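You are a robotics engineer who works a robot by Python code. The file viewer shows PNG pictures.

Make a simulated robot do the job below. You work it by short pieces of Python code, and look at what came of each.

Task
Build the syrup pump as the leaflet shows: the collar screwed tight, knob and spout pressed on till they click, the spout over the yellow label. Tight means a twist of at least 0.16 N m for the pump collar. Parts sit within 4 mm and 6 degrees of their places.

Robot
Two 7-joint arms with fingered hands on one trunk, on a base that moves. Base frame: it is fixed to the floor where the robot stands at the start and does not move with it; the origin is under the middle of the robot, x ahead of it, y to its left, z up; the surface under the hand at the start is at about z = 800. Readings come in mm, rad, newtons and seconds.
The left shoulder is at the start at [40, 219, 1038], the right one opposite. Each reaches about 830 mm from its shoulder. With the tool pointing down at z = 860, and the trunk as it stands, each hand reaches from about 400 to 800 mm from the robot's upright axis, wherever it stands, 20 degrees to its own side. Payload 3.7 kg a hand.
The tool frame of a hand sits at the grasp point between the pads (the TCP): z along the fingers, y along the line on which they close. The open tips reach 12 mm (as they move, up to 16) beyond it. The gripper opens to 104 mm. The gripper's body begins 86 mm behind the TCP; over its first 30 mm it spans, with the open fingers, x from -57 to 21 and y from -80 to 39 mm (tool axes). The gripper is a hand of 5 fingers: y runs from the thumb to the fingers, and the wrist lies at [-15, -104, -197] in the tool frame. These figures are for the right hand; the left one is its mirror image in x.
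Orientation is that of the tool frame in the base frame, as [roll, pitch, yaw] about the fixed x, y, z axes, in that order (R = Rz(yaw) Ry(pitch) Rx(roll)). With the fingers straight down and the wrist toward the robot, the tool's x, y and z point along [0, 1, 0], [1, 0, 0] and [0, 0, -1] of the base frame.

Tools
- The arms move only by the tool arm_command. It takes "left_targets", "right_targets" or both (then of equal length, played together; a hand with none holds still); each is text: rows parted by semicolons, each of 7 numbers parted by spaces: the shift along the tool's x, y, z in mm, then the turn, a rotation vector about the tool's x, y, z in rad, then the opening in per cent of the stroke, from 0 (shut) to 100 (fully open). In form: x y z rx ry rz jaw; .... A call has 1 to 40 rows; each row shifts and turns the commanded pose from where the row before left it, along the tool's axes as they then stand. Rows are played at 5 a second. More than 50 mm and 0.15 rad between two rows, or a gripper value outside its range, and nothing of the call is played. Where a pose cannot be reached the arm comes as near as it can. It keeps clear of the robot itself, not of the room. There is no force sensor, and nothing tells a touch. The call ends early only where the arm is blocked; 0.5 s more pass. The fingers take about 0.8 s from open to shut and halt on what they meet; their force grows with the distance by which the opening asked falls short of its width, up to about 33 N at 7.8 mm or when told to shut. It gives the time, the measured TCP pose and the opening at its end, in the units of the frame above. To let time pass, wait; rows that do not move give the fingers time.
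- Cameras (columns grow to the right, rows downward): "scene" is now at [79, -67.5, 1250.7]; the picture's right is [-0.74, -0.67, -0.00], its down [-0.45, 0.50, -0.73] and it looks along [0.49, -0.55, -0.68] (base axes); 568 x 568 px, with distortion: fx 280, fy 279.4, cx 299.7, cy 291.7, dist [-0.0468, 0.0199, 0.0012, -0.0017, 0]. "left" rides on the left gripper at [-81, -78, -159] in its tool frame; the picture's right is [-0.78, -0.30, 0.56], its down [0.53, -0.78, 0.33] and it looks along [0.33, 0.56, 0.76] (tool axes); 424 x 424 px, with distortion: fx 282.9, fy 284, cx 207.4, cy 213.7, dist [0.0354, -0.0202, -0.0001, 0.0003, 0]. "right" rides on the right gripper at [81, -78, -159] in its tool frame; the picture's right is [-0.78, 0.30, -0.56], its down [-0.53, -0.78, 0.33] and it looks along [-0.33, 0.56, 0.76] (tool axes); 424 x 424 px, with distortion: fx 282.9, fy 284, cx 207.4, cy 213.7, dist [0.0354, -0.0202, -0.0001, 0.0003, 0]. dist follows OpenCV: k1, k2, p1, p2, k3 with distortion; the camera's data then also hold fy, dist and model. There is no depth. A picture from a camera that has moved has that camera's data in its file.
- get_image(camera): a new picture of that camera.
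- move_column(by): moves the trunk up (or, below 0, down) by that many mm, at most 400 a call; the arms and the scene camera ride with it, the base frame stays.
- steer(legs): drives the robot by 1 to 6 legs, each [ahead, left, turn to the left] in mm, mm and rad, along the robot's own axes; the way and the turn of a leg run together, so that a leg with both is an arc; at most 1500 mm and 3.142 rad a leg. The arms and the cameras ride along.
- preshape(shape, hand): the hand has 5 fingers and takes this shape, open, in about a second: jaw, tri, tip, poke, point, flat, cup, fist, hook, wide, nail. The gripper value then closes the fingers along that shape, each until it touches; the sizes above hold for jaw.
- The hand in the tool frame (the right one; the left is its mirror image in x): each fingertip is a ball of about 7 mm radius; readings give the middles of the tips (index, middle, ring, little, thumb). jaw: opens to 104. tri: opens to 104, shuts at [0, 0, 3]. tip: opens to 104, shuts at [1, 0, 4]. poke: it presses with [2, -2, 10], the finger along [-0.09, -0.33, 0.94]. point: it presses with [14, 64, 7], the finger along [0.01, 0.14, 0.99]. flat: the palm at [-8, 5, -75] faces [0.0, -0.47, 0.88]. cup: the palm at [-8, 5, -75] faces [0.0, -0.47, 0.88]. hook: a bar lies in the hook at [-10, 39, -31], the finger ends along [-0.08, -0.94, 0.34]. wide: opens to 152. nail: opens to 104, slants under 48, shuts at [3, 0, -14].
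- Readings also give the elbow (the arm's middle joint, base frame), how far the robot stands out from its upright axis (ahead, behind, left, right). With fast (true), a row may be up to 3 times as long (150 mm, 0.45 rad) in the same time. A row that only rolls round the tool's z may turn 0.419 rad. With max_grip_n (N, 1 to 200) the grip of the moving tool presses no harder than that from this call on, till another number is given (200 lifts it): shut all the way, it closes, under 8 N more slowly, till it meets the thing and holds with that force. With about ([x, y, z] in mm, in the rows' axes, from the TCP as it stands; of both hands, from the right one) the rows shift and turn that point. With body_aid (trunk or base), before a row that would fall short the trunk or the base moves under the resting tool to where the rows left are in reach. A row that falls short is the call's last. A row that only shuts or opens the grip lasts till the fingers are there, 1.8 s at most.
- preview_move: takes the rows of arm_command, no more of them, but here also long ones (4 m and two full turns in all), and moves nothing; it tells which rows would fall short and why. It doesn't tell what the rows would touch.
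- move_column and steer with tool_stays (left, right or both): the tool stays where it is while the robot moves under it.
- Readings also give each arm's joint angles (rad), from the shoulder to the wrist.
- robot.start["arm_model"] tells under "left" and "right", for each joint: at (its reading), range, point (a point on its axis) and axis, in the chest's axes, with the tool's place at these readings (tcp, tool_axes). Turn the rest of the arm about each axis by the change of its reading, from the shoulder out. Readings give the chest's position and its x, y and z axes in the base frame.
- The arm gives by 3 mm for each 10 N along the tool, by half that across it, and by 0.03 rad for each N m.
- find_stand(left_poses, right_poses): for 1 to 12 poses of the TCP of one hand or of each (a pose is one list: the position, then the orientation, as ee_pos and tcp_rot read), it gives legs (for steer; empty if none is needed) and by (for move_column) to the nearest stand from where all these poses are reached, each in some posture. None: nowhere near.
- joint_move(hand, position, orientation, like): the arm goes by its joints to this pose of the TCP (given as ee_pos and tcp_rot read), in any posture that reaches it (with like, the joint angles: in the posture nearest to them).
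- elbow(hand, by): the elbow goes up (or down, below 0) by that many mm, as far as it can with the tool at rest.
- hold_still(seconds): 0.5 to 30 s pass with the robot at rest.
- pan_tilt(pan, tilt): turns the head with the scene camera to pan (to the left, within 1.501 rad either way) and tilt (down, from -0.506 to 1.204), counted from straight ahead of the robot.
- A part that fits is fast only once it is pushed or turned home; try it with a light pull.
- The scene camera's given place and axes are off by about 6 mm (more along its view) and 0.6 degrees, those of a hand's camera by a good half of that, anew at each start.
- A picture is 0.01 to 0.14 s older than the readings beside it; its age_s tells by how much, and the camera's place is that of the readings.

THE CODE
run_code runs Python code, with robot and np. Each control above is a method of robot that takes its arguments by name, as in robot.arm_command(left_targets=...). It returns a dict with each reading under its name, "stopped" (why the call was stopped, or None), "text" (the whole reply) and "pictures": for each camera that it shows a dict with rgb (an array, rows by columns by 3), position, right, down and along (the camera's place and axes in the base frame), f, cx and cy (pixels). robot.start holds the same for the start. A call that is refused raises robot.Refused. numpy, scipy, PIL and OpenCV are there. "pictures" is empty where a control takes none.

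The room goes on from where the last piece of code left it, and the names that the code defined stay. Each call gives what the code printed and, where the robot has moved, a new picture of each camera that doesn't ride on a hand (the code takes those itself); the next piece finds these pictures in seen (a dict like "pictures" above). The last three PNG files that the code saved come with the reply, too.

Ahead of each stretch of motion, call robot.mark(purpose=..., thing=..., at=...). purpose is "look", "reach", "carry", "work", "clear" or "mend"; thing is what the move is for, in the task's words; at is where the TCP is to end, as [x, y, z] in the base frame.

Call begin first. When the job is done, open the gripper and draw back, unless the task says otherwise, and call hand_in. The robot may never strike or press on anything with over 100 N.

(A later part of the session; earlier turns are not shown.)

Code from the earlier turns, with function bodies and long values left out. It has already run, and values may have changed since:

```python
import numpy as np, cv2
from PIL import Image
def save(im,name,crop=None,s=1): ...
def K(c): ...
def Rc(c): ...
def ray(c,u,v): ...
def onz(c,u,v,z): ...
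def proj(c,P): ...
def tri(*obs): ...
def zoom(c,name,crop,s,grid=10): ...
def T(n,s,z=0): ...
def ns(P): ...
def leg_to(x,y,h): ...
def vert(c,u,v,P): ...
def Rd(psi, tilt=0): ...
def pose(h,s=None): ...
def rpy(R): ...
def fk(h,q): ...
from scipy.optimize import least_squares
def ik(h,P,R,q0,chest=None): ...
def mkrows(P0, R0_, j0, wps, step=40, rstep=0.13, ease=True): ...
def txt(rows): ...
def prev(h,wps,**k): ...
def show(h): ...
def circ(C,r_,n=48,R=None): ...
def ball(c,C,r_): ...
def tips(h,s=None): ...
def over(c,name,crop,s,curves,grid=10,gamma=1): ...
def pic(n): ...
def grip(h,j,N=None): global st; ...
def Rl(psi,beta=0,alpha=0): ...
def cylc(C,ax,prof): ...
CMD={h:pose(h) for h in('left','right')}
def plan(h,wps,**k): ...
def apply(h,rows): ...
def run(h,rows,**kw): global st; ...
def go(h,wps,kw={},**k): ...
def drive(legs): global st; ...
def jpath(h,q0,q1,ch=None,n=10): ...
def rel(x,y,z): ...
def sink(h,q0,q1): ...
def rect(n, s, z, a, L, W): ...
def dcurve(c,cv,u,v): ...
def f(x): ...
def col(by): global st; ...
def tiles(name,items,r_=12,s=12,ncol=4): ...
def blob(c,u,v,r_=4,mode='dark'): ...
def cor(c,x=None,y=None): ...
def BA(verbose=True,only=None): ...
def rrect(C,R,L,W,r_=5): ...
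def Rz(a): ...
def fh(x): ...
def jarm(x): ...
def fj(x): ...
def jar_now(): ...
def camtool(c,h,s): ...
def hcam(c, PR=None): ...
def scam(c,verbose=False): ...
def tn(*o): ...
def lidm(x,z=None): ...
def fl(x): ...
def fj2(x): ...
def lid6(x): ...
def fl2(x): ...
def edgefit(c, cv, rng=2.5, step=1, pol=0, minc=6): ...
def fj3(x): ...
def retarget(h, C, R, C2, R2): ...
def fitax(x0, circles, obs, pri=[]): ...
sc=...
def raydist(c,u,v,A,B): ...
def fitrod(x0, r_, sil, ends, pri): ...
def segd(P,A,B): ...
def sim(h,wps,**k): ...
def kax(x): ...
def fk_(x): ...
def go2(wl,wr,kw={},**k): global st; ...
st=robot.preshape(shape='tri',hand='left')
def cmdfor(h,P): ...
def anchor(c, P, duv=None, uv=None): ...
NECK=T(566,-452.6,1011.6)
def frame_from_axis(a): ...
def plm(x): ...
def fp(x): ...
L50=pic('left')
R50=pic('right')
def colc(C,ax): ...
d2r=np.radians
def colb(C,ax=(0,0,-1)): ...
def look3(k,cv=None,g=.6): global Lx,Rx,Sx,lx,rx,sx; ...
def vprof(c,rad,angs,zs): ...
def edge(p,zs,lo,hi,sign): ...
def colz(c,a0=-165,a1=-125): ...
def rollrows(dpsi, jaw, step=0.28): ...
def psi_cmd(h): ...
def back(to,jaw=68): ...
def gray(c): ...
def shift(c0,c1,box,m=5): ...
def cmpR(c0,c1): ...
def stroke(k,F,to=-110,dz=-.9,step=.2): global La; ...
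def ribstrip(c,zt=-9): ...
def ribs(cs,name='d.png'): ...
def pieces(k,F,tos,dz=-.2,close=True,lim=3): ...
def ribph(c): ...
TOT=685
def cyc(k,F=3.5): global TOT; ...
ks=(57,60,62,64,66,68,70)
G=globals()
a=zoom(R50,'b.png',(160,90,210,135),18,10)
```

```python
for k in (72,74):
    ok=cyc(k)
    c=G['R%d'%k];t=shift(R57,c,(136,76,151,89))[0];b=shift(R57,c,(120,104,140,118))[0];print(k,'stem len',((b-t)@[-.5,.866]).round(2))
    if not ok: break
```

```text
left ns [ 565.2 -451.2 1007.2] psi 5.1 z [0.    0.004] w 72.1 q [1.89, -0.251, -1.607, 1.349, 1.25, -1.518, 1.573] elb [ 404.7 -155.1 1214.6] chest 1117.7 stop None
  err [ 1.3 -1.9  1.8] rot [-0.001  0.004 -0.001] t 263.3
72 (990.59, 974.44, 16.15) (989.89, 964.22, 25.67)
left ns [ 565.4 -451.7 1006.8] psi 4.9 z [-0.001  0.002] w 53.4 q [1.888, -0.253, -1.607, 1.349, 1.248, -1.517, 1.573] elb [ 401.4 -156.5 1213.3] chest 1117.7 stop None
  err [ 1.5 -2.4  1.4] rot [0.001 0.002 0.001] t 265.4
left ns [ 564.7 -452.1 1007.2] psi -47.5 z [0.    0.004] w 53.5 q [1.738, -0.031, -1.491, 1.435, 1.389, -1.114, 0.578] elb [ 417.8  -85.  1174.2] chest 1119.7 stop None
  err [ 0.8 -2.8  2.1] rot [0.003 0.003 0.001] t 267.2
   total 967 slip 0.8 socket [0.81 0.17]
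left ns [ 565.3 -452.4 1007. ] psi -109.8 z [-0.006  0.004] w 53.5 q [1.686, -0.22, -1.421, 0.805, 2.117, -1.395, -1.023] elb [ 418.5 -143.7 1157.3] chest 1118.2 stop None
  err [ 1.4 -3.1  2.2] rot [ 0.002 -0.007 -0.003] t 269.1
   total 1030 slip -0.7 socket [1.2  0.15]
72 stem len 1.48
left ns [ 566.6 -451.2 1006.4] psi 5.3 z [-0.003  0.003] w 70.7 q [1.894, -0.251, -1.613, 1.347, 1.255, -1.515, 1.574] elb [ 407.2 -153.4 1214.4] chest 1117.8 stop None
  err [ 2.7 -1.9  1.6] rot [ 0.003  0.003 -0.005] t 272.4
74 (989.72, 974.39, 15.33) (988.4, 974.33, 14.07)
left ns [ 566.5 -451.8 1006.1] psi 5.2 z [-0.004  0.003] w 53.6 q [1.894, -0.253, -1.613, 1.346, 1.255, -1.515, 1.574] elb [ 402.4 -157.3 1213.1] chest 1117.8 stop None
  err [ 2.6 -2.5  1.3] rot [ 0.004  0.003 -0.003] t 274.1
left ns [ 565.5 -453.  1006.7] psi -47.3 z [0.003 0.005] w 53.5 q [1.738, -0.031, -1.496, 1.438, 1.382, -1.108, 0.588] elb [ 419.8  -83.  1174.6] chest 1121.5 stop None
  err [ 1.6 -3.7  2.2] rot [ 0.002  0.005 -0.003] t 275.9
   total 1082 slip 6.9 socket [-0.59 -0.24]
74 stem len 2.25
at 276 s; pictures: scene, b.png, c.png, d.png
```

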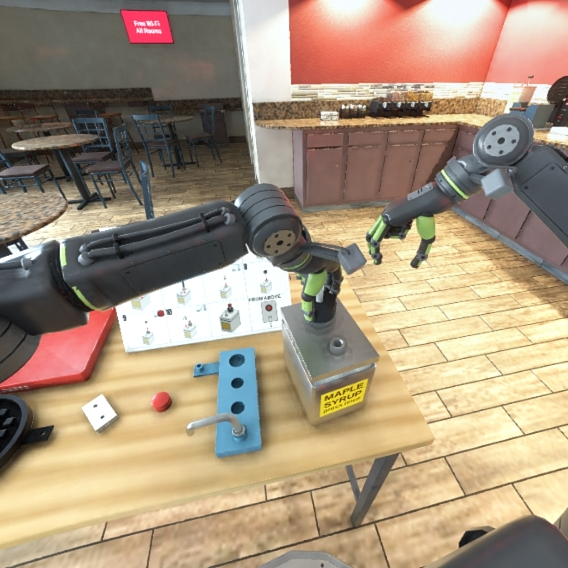

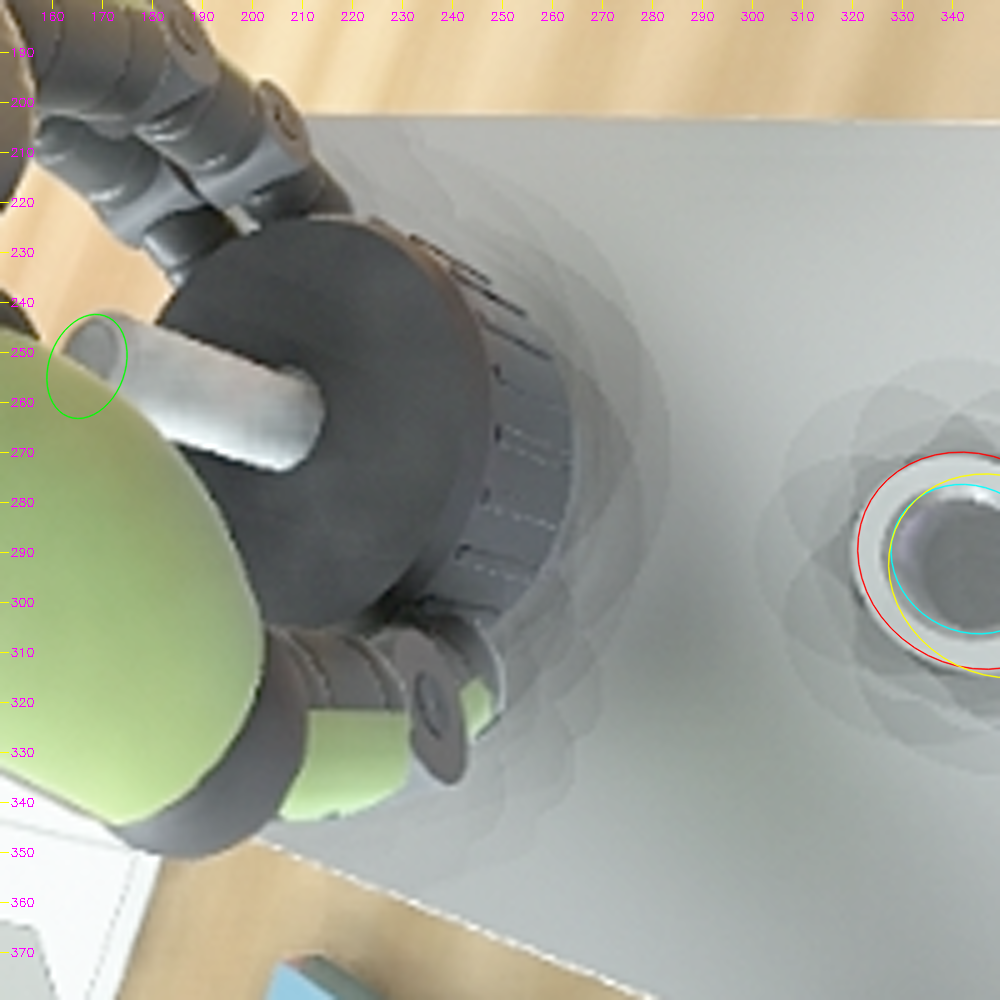

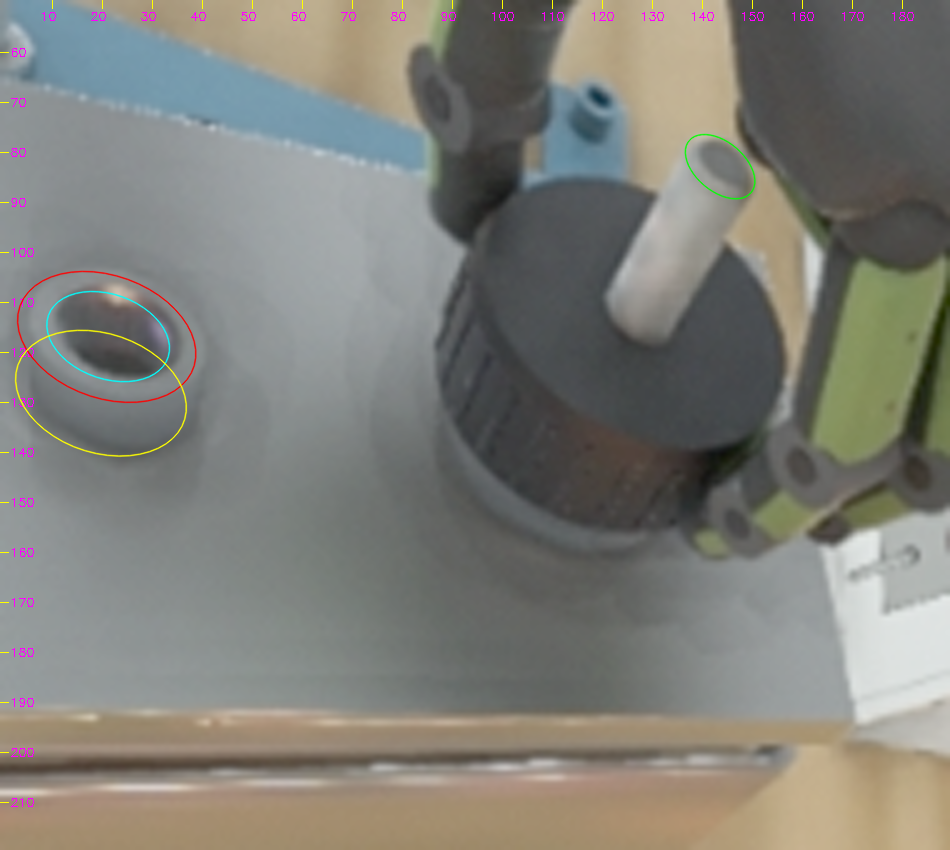

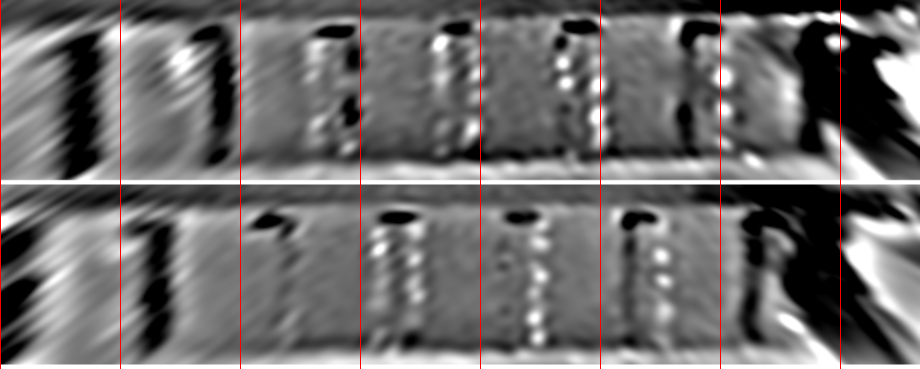

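```python
print(colz(rx,-150,-120),colz(rx,-175,-150));c=Rx;t=shift(R57,c,(136,76,151,89))[0];b=shift(R57,c,(120,104,140,118))[0];print('stem len',((b-t)@[-.5,.866]).round(2),t,b)
print(st['left_fingertips'])
run('left',[[0,0,0,0,0,0,0]],max_grip_n=8)
cs=[pic('left')];Ra=pic('right');Sa=pic('scene');p0=ribph(cs[0])[0]
def snug(d,dz=0):
    global p0
    go('left',[(CMD['left'][0]+T(0,0,dz),Rd(psi_cmd('left')-d2r(d)),0)],rstep=.07,ease=False)
    cs.append(pic('left'));Rb=pic('right');Sb=pic('scene');p1=ribph(cs[-1])[0];sl=(p0-p1+3)%15-3;p0=p1
    sh=shift(Ra,Rb,(5,102,44,146),8)[0]
    print('   slip',round(sl,1),'socket',sh,'housing',shift(Ra,Rb,(130,198,162,215))[0],'label-rack',shift(Sa,Sb,(318,378,370,420))[0]-shift(Sa,Sb,(210,430,266,460))[0],'tips',st['left_fingertips'][:2],st['left_fingertips'][4]);return sl,sh
snug(8)
ribs(cs)
```

```text
(987.22, 973.71, 13.51) (987.41, 974.24, 13.17)
stem len 3.78 [-0.64 -0.42] [-2.    3.16]
[[-9.3, 33.9, 4.3], [9.6, 34.0, 4.5], [25.6, -5.5, -60.6], [35.7, -6.5, -67.2], [-2.0, -34.4, 3.0]]
left ns [ 565.7 -453.  1006.5] psi -47.1 z [-0.     0.003] w 51.9 q [1.738, -0.031, -1.496, 1.438, 1.381, -1.108, 0.593] elb [ 419.1  -84.8 1174.2] chest 1121.5 stop None
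  err [ 1.8 -3.7  2. ] rot [ 0.003  0.002 -0.007] t 276.6
left ns [ 565.9 -452.8 1006.8] psi -55.1 z [-0.006  0.003] w 51.8 q [1.705, -0.024, -1.459, 1.4, 1.459, -1.094, 0.384] elb [ 421.3  -81.  1166.7] chest 1121.5 stop None
  err [ 2.  -3.5  2.3] rot [ 0.006 -0.003 -0.007] t 277.4
   slip 1.4 socket [0.41 0.26] housing [0.19 0.58] label-rack [0.04 0.05] tips [[-8.4, 33.1, 3.7], [8.0, 32.5, 4.1]] [-0.9, -33.7, 3.1]
at 277 s; pictures: scene, d.png
```

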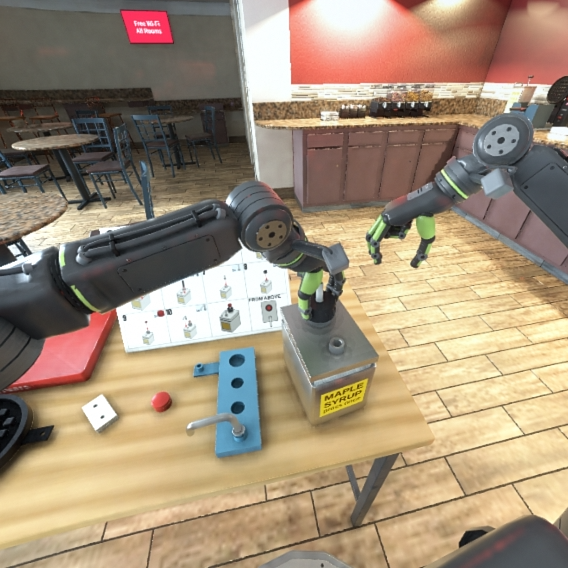

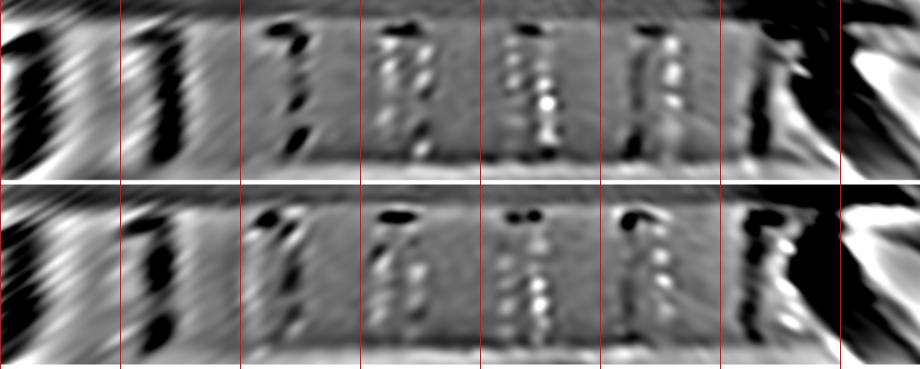

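```python
def slen(c): t=shift(R57,c,(136,76,151,89))[0];b=shift(R57,c,(120,104,140,118),8)[0];return ((b-t)@[-.5,.866]).round(2)
for i in range(3):
    sl,sh=snug(10)
    Rb=pic('right');rb=anchor(hcam(Rb),NECK,duv=(-1.2,0));print('   ',colz(rb,-175,-150),slen(Rb))
    if sl>5 or np.linalg.norm(sh)>2.5: break
look3(76,[circ(T(566.4,-451.7,1054),5.9)]+list(sc));ribs(cs)
```

```text
left ns [ 565.8 -452.4 1006.7] psi -64.8 z [-0.002  0.005] w 51.8 q [1.667, -0.026, -1.414, 1.346, 1.55, -1.103, 0.129] elb [ 419.6  -84.9 1155.4] chest 1121.5 stop None
  err [ 1.9 -3.1  2.2] rot [ 0.006 -0.    -0.011] t 278.2
   slip 2.9 socket [ 0.22 -0.29] housing [-0.25  0.03] label-rack [ 0.15 -0.05] tips [[-8.5, 33.6, 5.0], [8.6, 32.9, 3.3]] [-2.0, -33.7, 2.9]
    (988.9, 972.89, 16.01) 3.83
left ns [ 567.1 -452.7 1006.1] psi -75.2 z [-0.004  0.001] w 51.5 q [1.686, -0.038, -1.442, 1.26, 1.735, -1.082, -0.15] elb [ 423.   -85.9 1161.6] chest 1120.6 stop None
  err [ 3.2 -3.4  1.6] rot [ 0.002 -0.004 -0.006] t 279.2
   slip 7.0 socket [-1.72 -0.61] housing [-0.5   0.22] label-rack [ 0.3  -0.05] tips [[-8.5, 33.6, 5.0], [8.6, 32.9, 3.3]] [1.2, -34.6, 2.8]
    (985.7, 974.06, 11.64) -1.81
at 279 s; pictures: scene, b.png, c.png, d.png
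```

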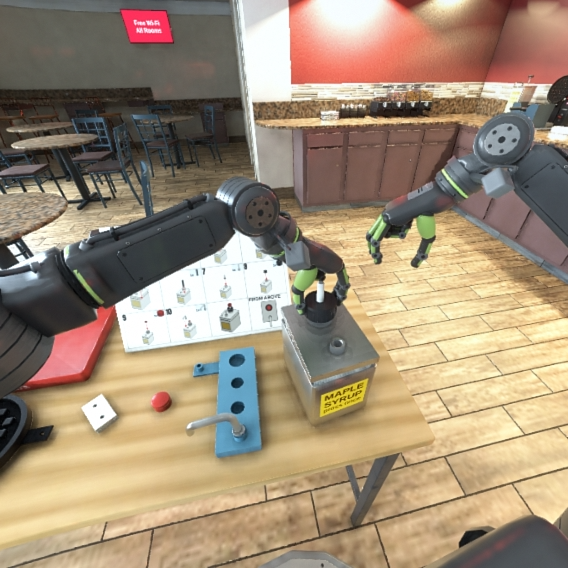

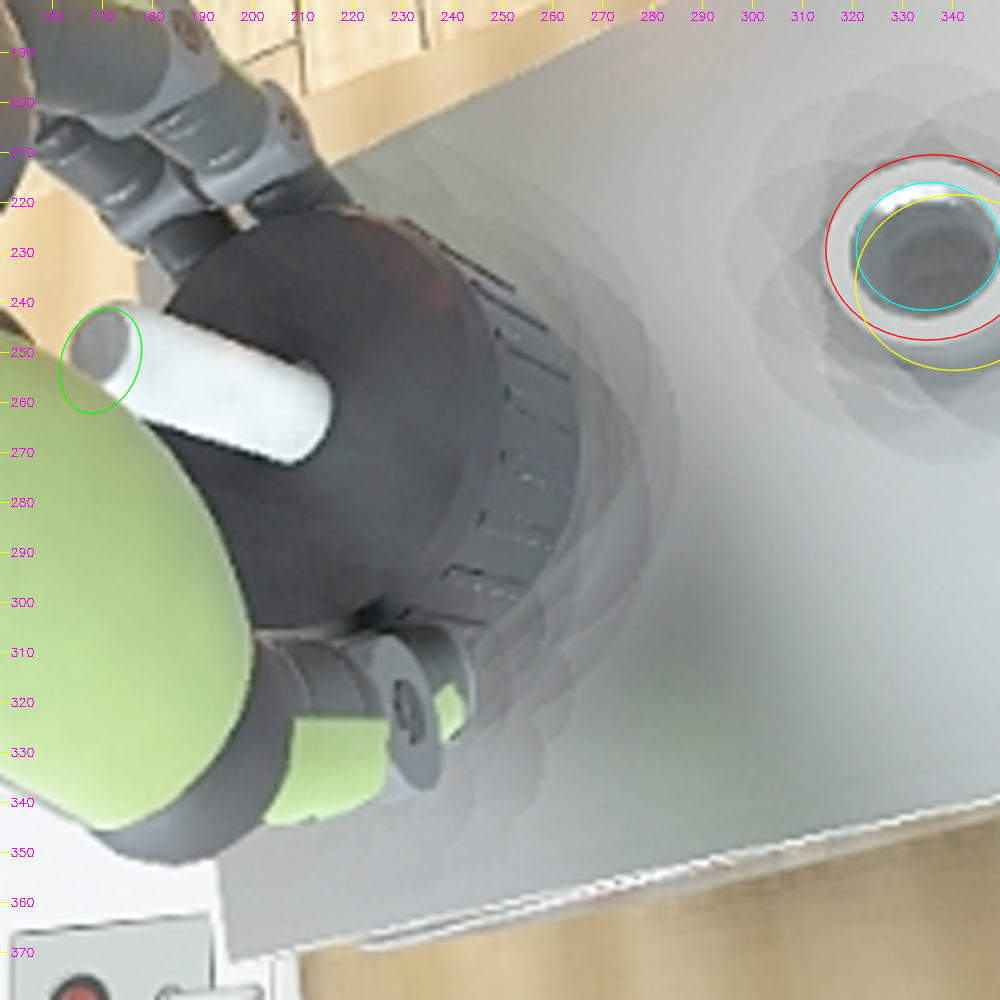

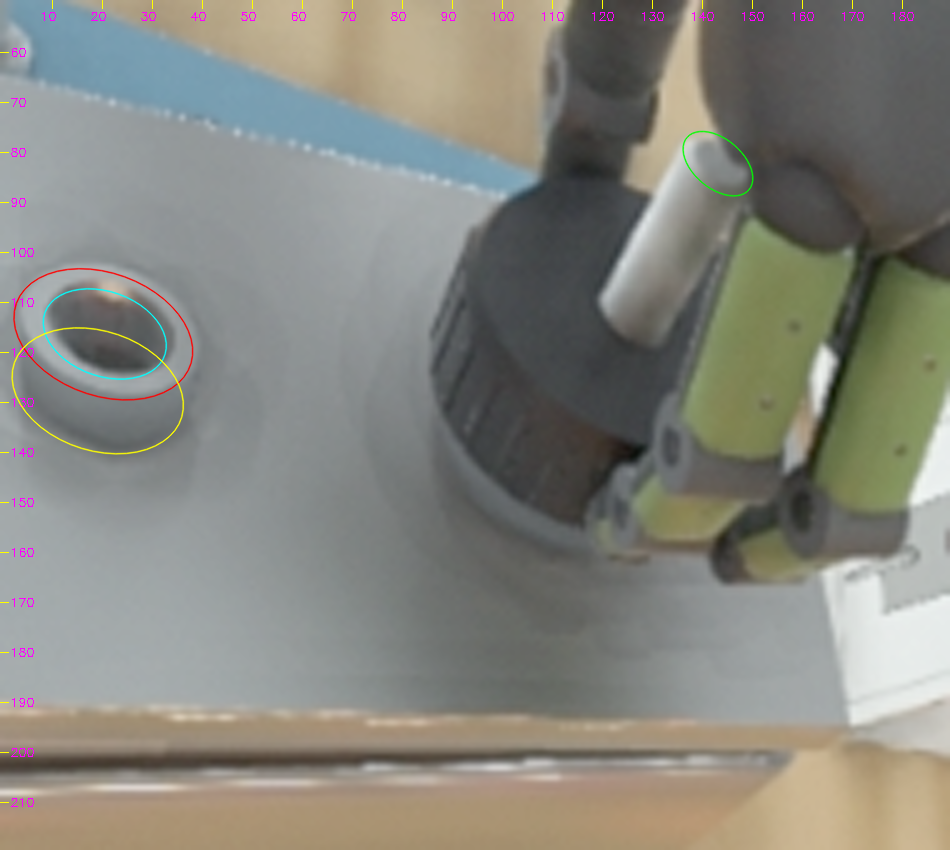

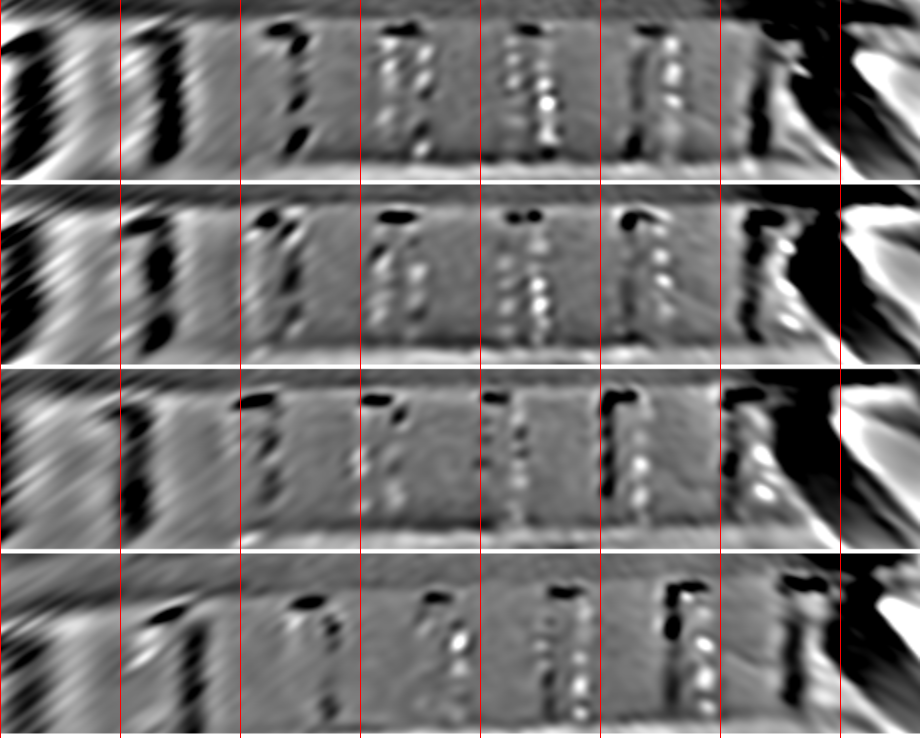

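```python
run('left',[[0,0,0,0,0,0,0]],max_grip_n=15)
cs=[pic('left')];Ra=pic('right');Sa=pic('scene');p0=ribph(cs[0])[0]
CMD['left']=(CMD['left'][0],CMD['left'][1])
def snug(d,dP=(0,0,0)):
    global p0,Rb,Sb
    go('left',[(CMD['left'][0]+T(*dP),Rd(psi_cmd('left')-d2r(d)),0)],rstep=.06,ease=False)
    cs.append(pic('left'));Rb=pic('right');Sb=pic('scene');p1=ribph(cs[-1])[0];sl=(p0-p1+3)%15-3;p0=p1
    sh=shift(Ra,Rb,(5,102,44,146),12)[0]
    print('   slip',round(sl,1),'socket',sh,'housing',shift(Ra,Rb,(130,198,162,215),8)[0],'label-rack',shift(Sa,Sb,(318,378,370,420),8)[0]-shift(Sa,Sb,(210,430,266,460))[0],'tips',st['left_fingertips'][:2],st['left_fingertips'][4]);return sl,sh
snug(6.5,(-.6,0,0))
look3(77,[circ(T(566.4,-451.7,1054),5.9)]+list(sc));ribs(cs)
```

```text
left ns [ 567.  -452.5 1006.1] psi -75.2 z [-0.004  0.001] w 50.9 q [1.686, -0.038, -1.442, 1.262, 1.735, -1.082, -0.15] elb [ 423.   -85.9 1161.6] chest 1120.6 stop None
  err [ 3.1 -3.2  1.6] rot [ 0.002 -0.004 -0.006] t 279.6
left ns [ 567.9 -451.8 1006.9] psi -81.0 z [0.002 0.002] w 50.6 q [1.705, -0.051, -1.464, 1.206, 1.847, -1.089, -0.312] elb [ 420.9  -88.  1164. ] chest 1118.8 stop None
  err [ 4.6 -2.5  2.4] rot [ 0.002  0.002 -0.017] t 280.5
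   slip 9.6 socket [-1.43  0.06] housing [0.24 0.02] label-rack [ 0.06 -0.06] tips [[-8.1, 35.0, 4.5], [9.5, 33.9, 3.7]] [-2.2, -32.1, 2.7]
at 280 s; pictures: scene, b.png, c.png, d.png
```

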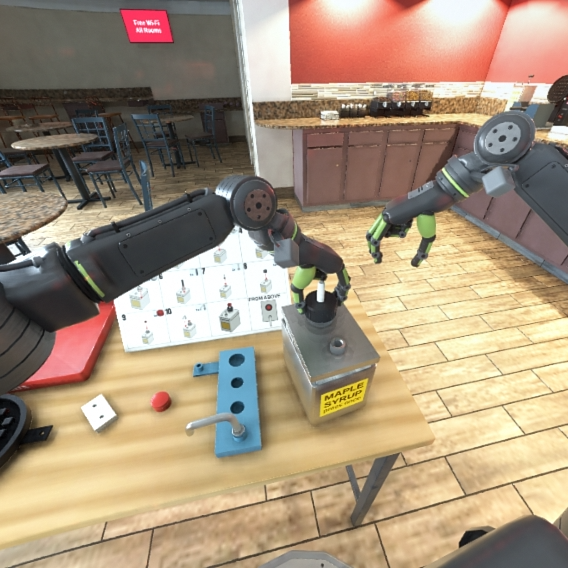

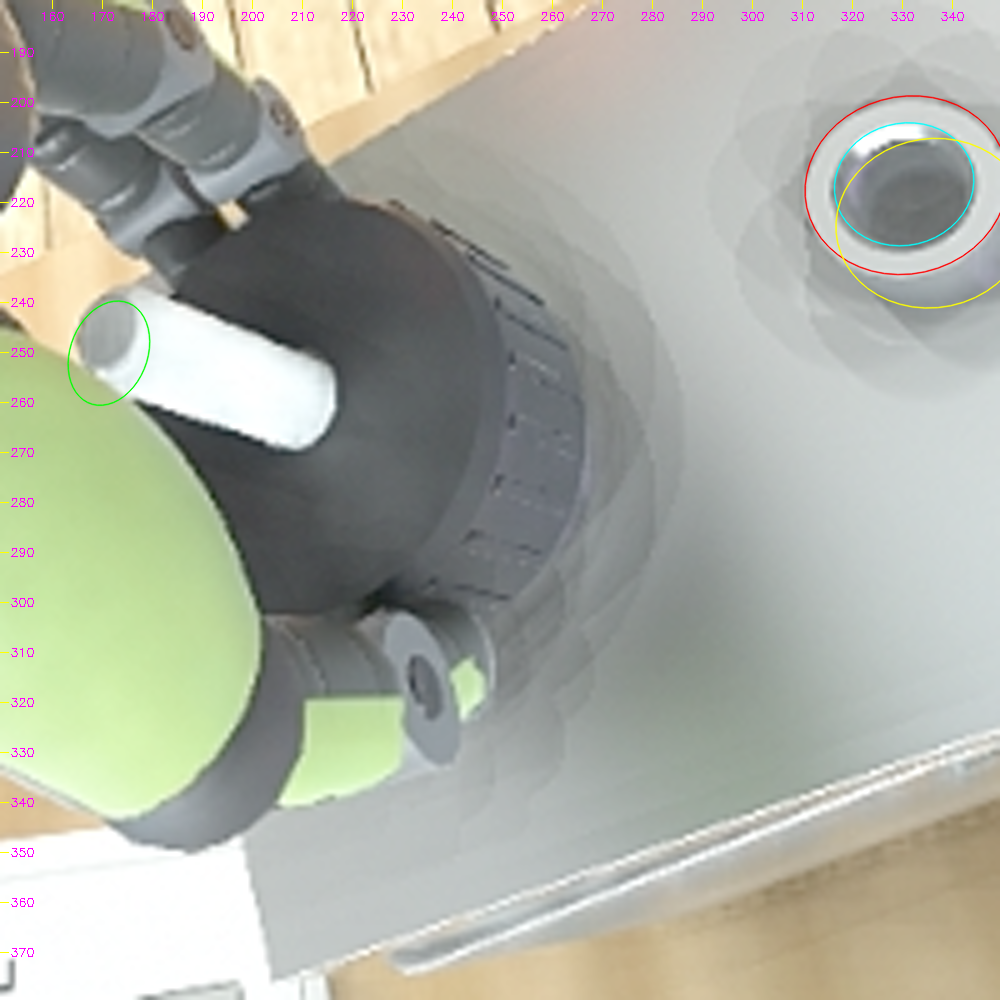

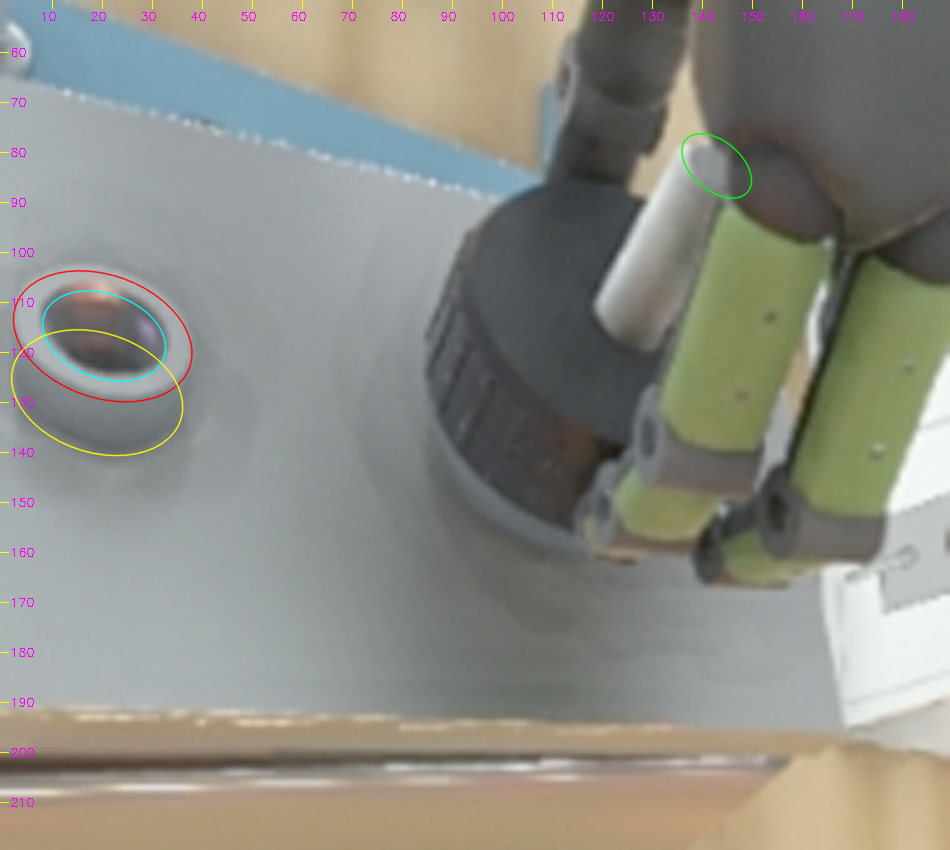

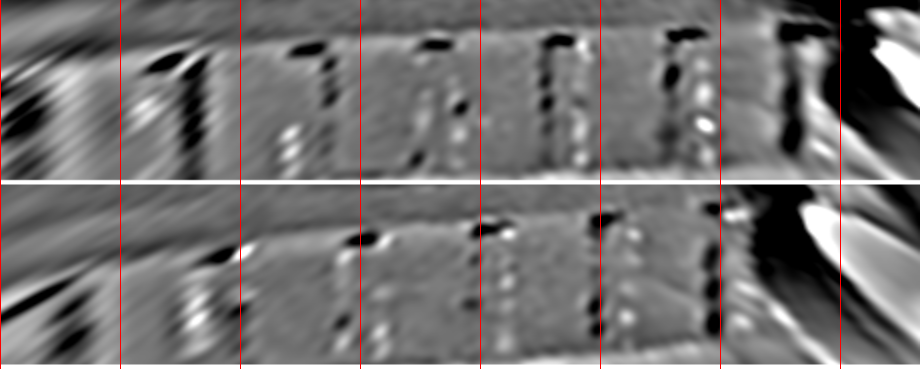

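```python
R77b=pic('right')
robot.mark(purpose='clear',thing='collar',at=[float(v) for v in T(562,-400,1090)])
P0=CMD['left'][0].copy()
run('left',[[0,0,0,0,0,0,68]]+plan('left',[(P0+T(0,0,45),Rd(d2r(-76)),68,25),(P0+T(0,12,78),Rd(d2r(-70)),68,30),(T(561,-380,1092),Rd(d2r(-60)),66,35)])[0:0]+mkrows(P0,CMD['left'][1],68,[(P0+T(0,0,45),Rd(d2r(-76)),68,25),(P0+T(0,8,78),Rd(d2r(-70)),68,30),(T(561,-375,1090),Rd(d2r(-60)),66,35)]))
look3(78,[circ(T(566.4,-451.7,1054),5.9)]+colb(T(566,-452.6,1017))+list(sc))
print(colz(rx,-175,-150),colz(rx,-150,-120),colz(rx,-120,-90),slen(Rx))
```

```text
left ns [ 562.3 -377.9 1091.2] psi -60.1 z [0.002 0.003] w 71.2 q [1.967, 0.183, -1.541, 1.452, 1.866, -1.073, 0.134] elb [ 392.2  -20.3 1244.2] chest 1119.4 stop None
  err [ 1.3 -2.9  1.2] rot [0.002 0.003 0.003] t 283.4
(983.4, 971.85, 11.54) (983.49, 970.11, 13.38) (983.1, 970.99, 12.11) -3.9
at 283 s; pictures: scene, a.png, b.png, c.png
```

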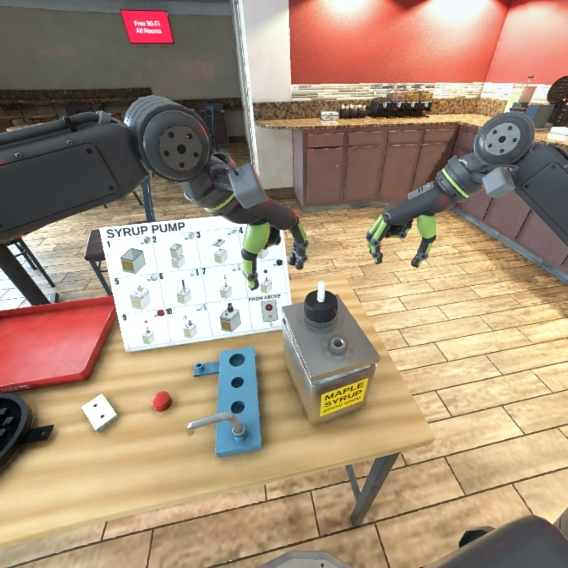

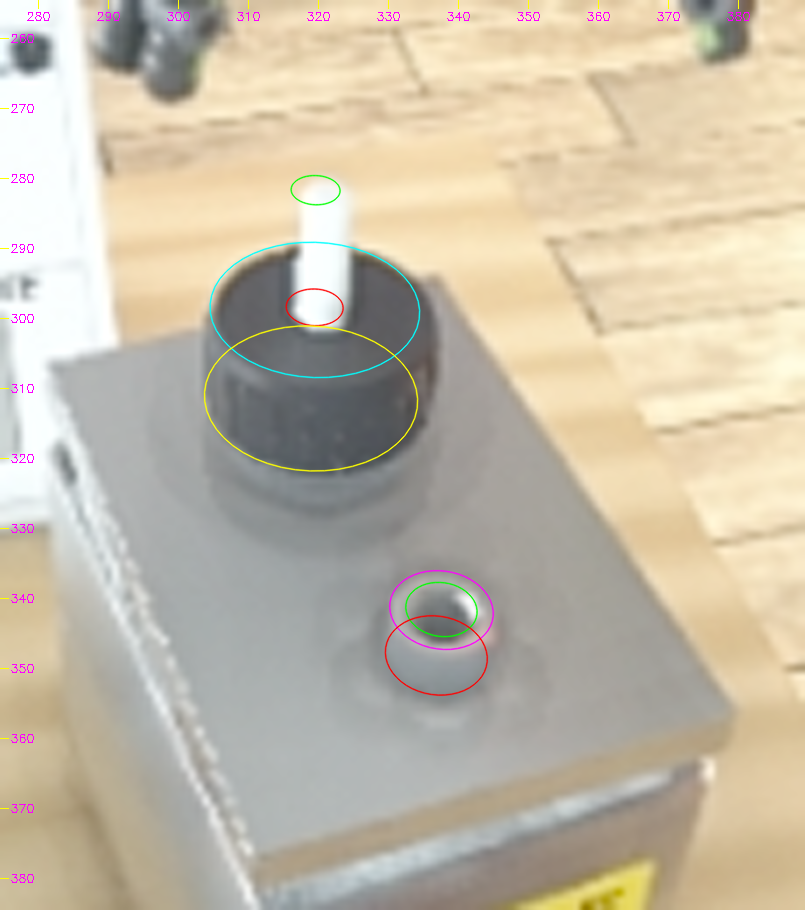

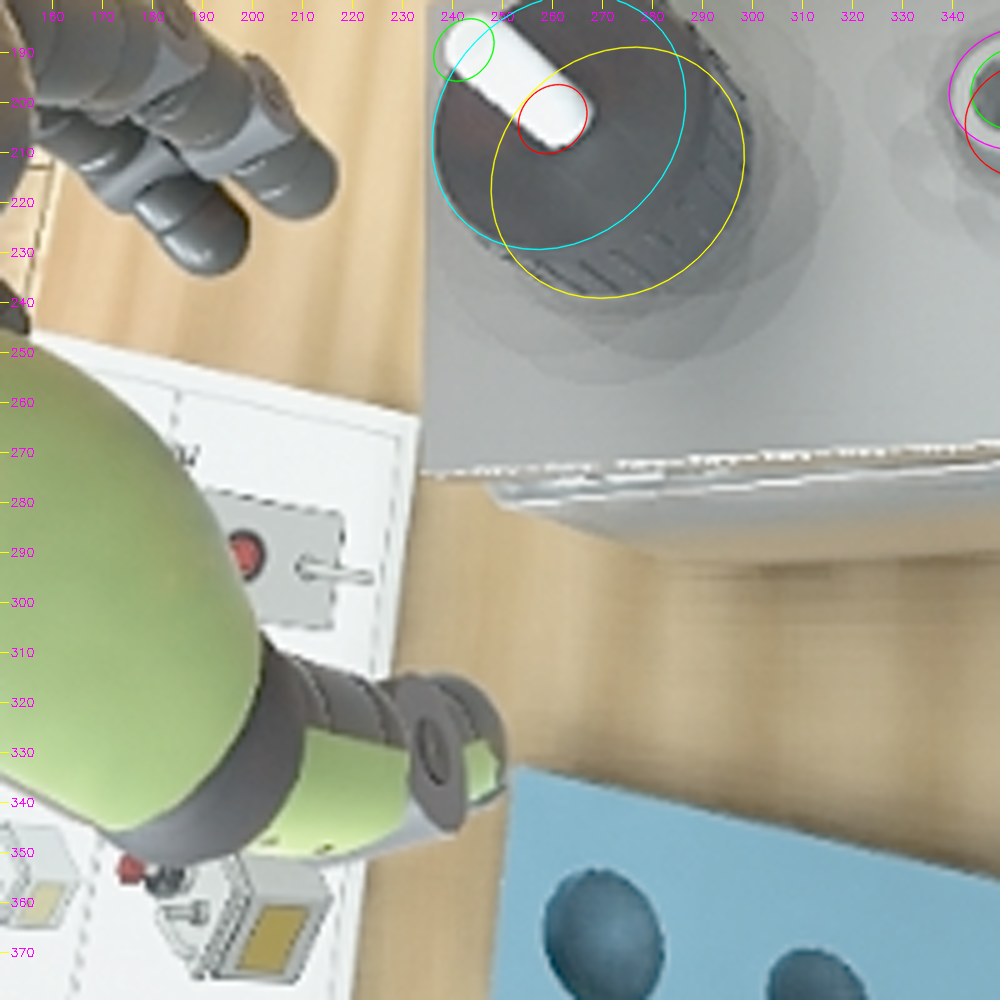

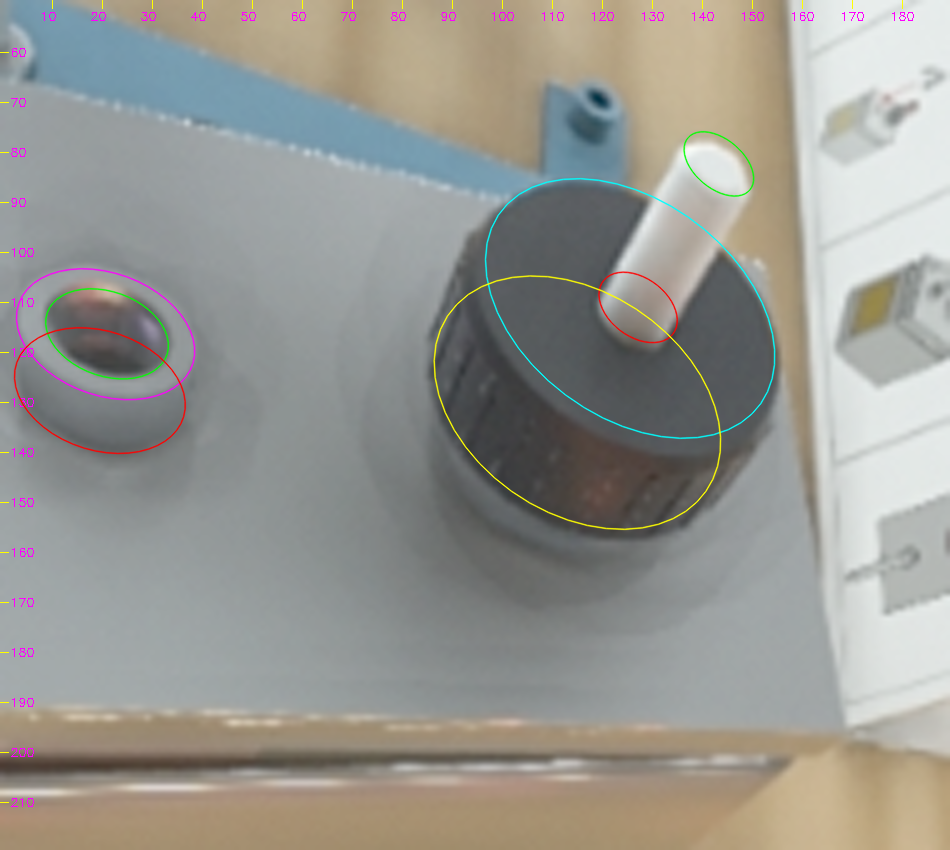

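```python
over(r78,'a.png',(80,70,165,168),10,[],10,.55)
over(l78,'b.png',(222,155,312,250),10,[],10,.6)
over(s78,'c.png',(295,272,345,335),15,[],10,.6)
```

```text
at 283 s; pictures: a.png, b.png, c.png
```

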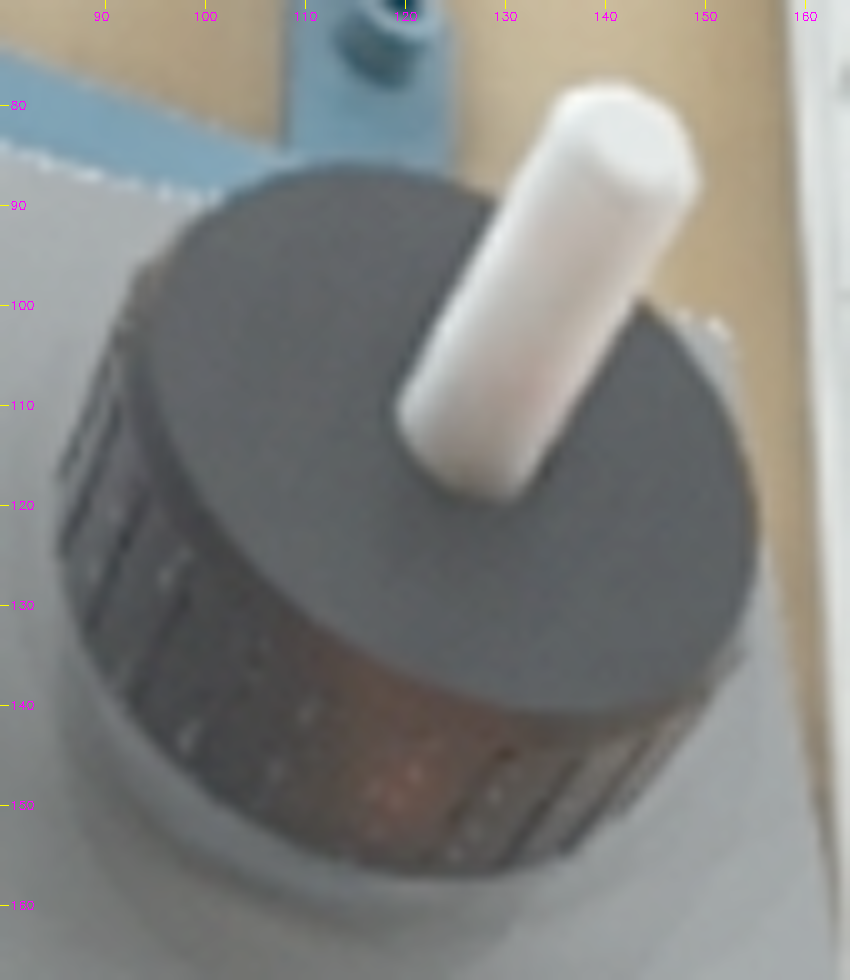

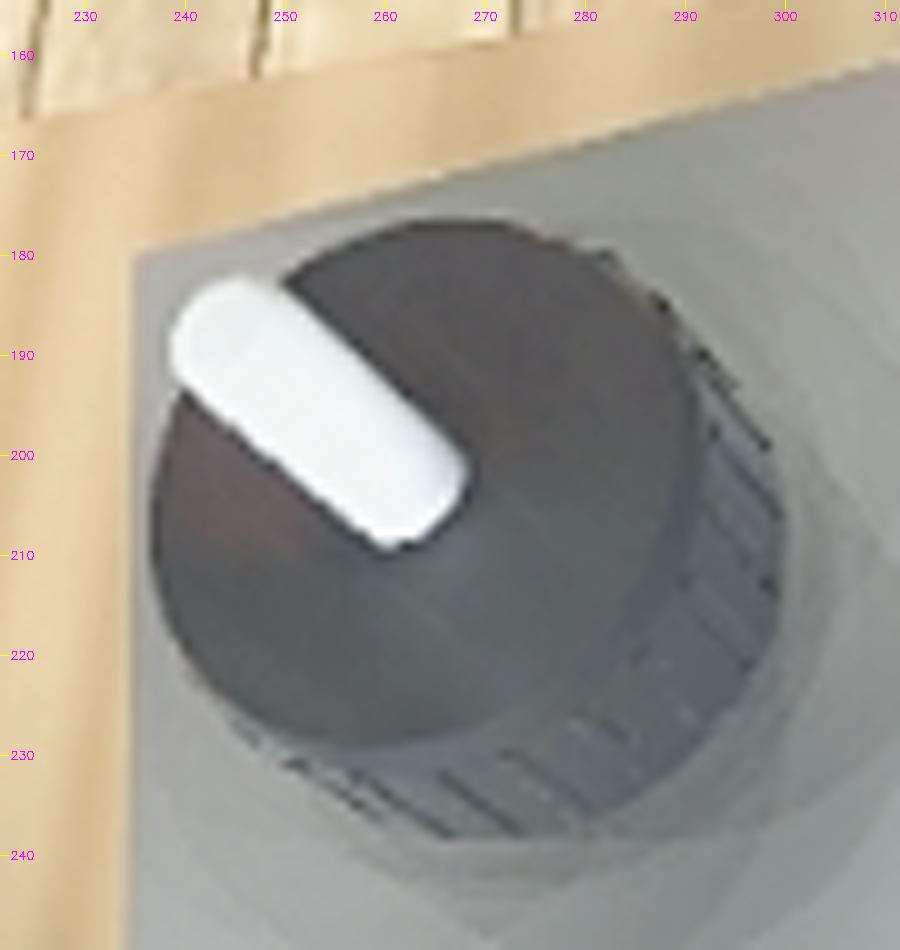

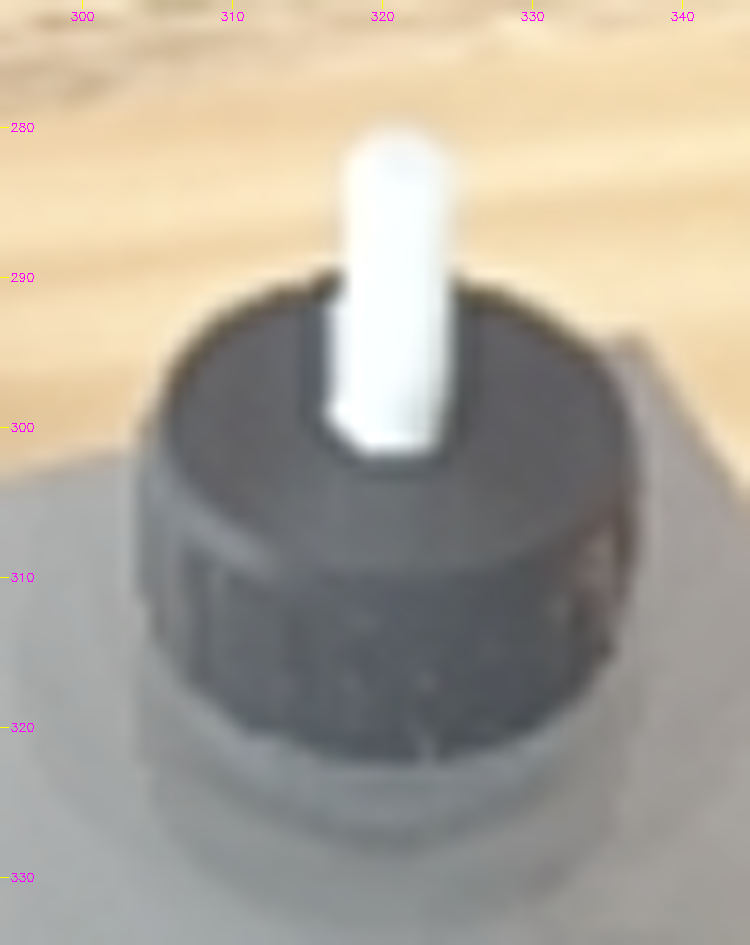

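```python
topR=[(115,86),(122,86.5),(128.5,89.3),(144,100),(150.5,107.5),(154.5,116),(155.2,123),(153.3,132),(148,138.3),(138,140.7),(128,139.5),(118,135),(108,128),(100,118.5),(95.3,109),(94.5,102),(97,94.5),(101,90.3),(108,87)]
botR=[(86.5,127.5),(89,134),(93,140.5),(100,148),(108,153.5),(116,156.5),(124,157.3),(131,156.6)]
topL=[(251,182),(258,178),(266,176.4),(273,177.3),(281,181),(286.5,187.5),(288.8,195),(288,204),(285,213),(279,221),(271,226.5),(261,229.2),(252,228.5),(244,224),(238.5,216),(236.7,207),(238,199)]
botL=[(299.8,207),(299.3,215),(296,223),(290.5,230),(283,235.5)]
topS=[(305.4,299),(307,294.8),(311,291.7),(316,290),(326,290.5),(331,292.3),(335,296),(336,300),(334,305),(328,308.5),(320,309.3),(313,307.7),(307.5,304)]
botS=[(306.5,316),(310,319.3),(315,321.3),(321,322.2),(327,321.3),(332,318.6)]
def cf(x):
    ax=T(x[3],x[4],-1)-T(0,0,0);return cylc(T(*x[:3]),ax,[(0,x[5]),(x[6],x[7])])
def f(x):
    a,b=cf(x);return np.r_[[dcurve(c,a,*p) for c,ps in((r78,topR),(l78,topL),(s78,topS)) for p in ps],[dcurve(c,b,*p) for c,ps in((r78,botR),(l78,botL),(s78,botS)) for p in ps],(x[7]-28.2)*2]
s=least_squares(f,[566,-453,1016,0.001,0.001,27,30,28.2],loss='soft_l1',f_scale=.6,diff_step=1e-4,x_scale=[1,1,1,.02,.02,1,1,1]);print(s.x.round(3),s.fun.std())
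cv=cf(s.x)
over(r78,'a.png',(80,70,165,168),8,cv,10,.55);over(l78,'b.png',(222,155,312,250),8,cv,10,.6)
print('stem top',[ (ns(p),e) for p,e in [tri((r78,142,83.7),(l78,245,188.3),(s78,321.2,281.9))]])
print('foot',[ (ns(p),e) for p,e in [tri((r78,126.6,112.8),(l78,261.6,202.6),(s78,320.4,299.4))]])
zoom(S78,'c.png',(270,270,395,430),7,10)
```

```text
[ 565.727 -454.079 1015.723   -0.011    0.005   27.72    29.702   28.347] 0.47907914365478865
stem top [(array([ 564.8, -453.6, 1053.7]), [0.4, 1.0, 0.7])]
foot [(array([ 565.3, -453.9, 1015.4]), [0.6, 0.2, 0.4])]
at 283 s; pictures: a.png, b.png, c.png
```

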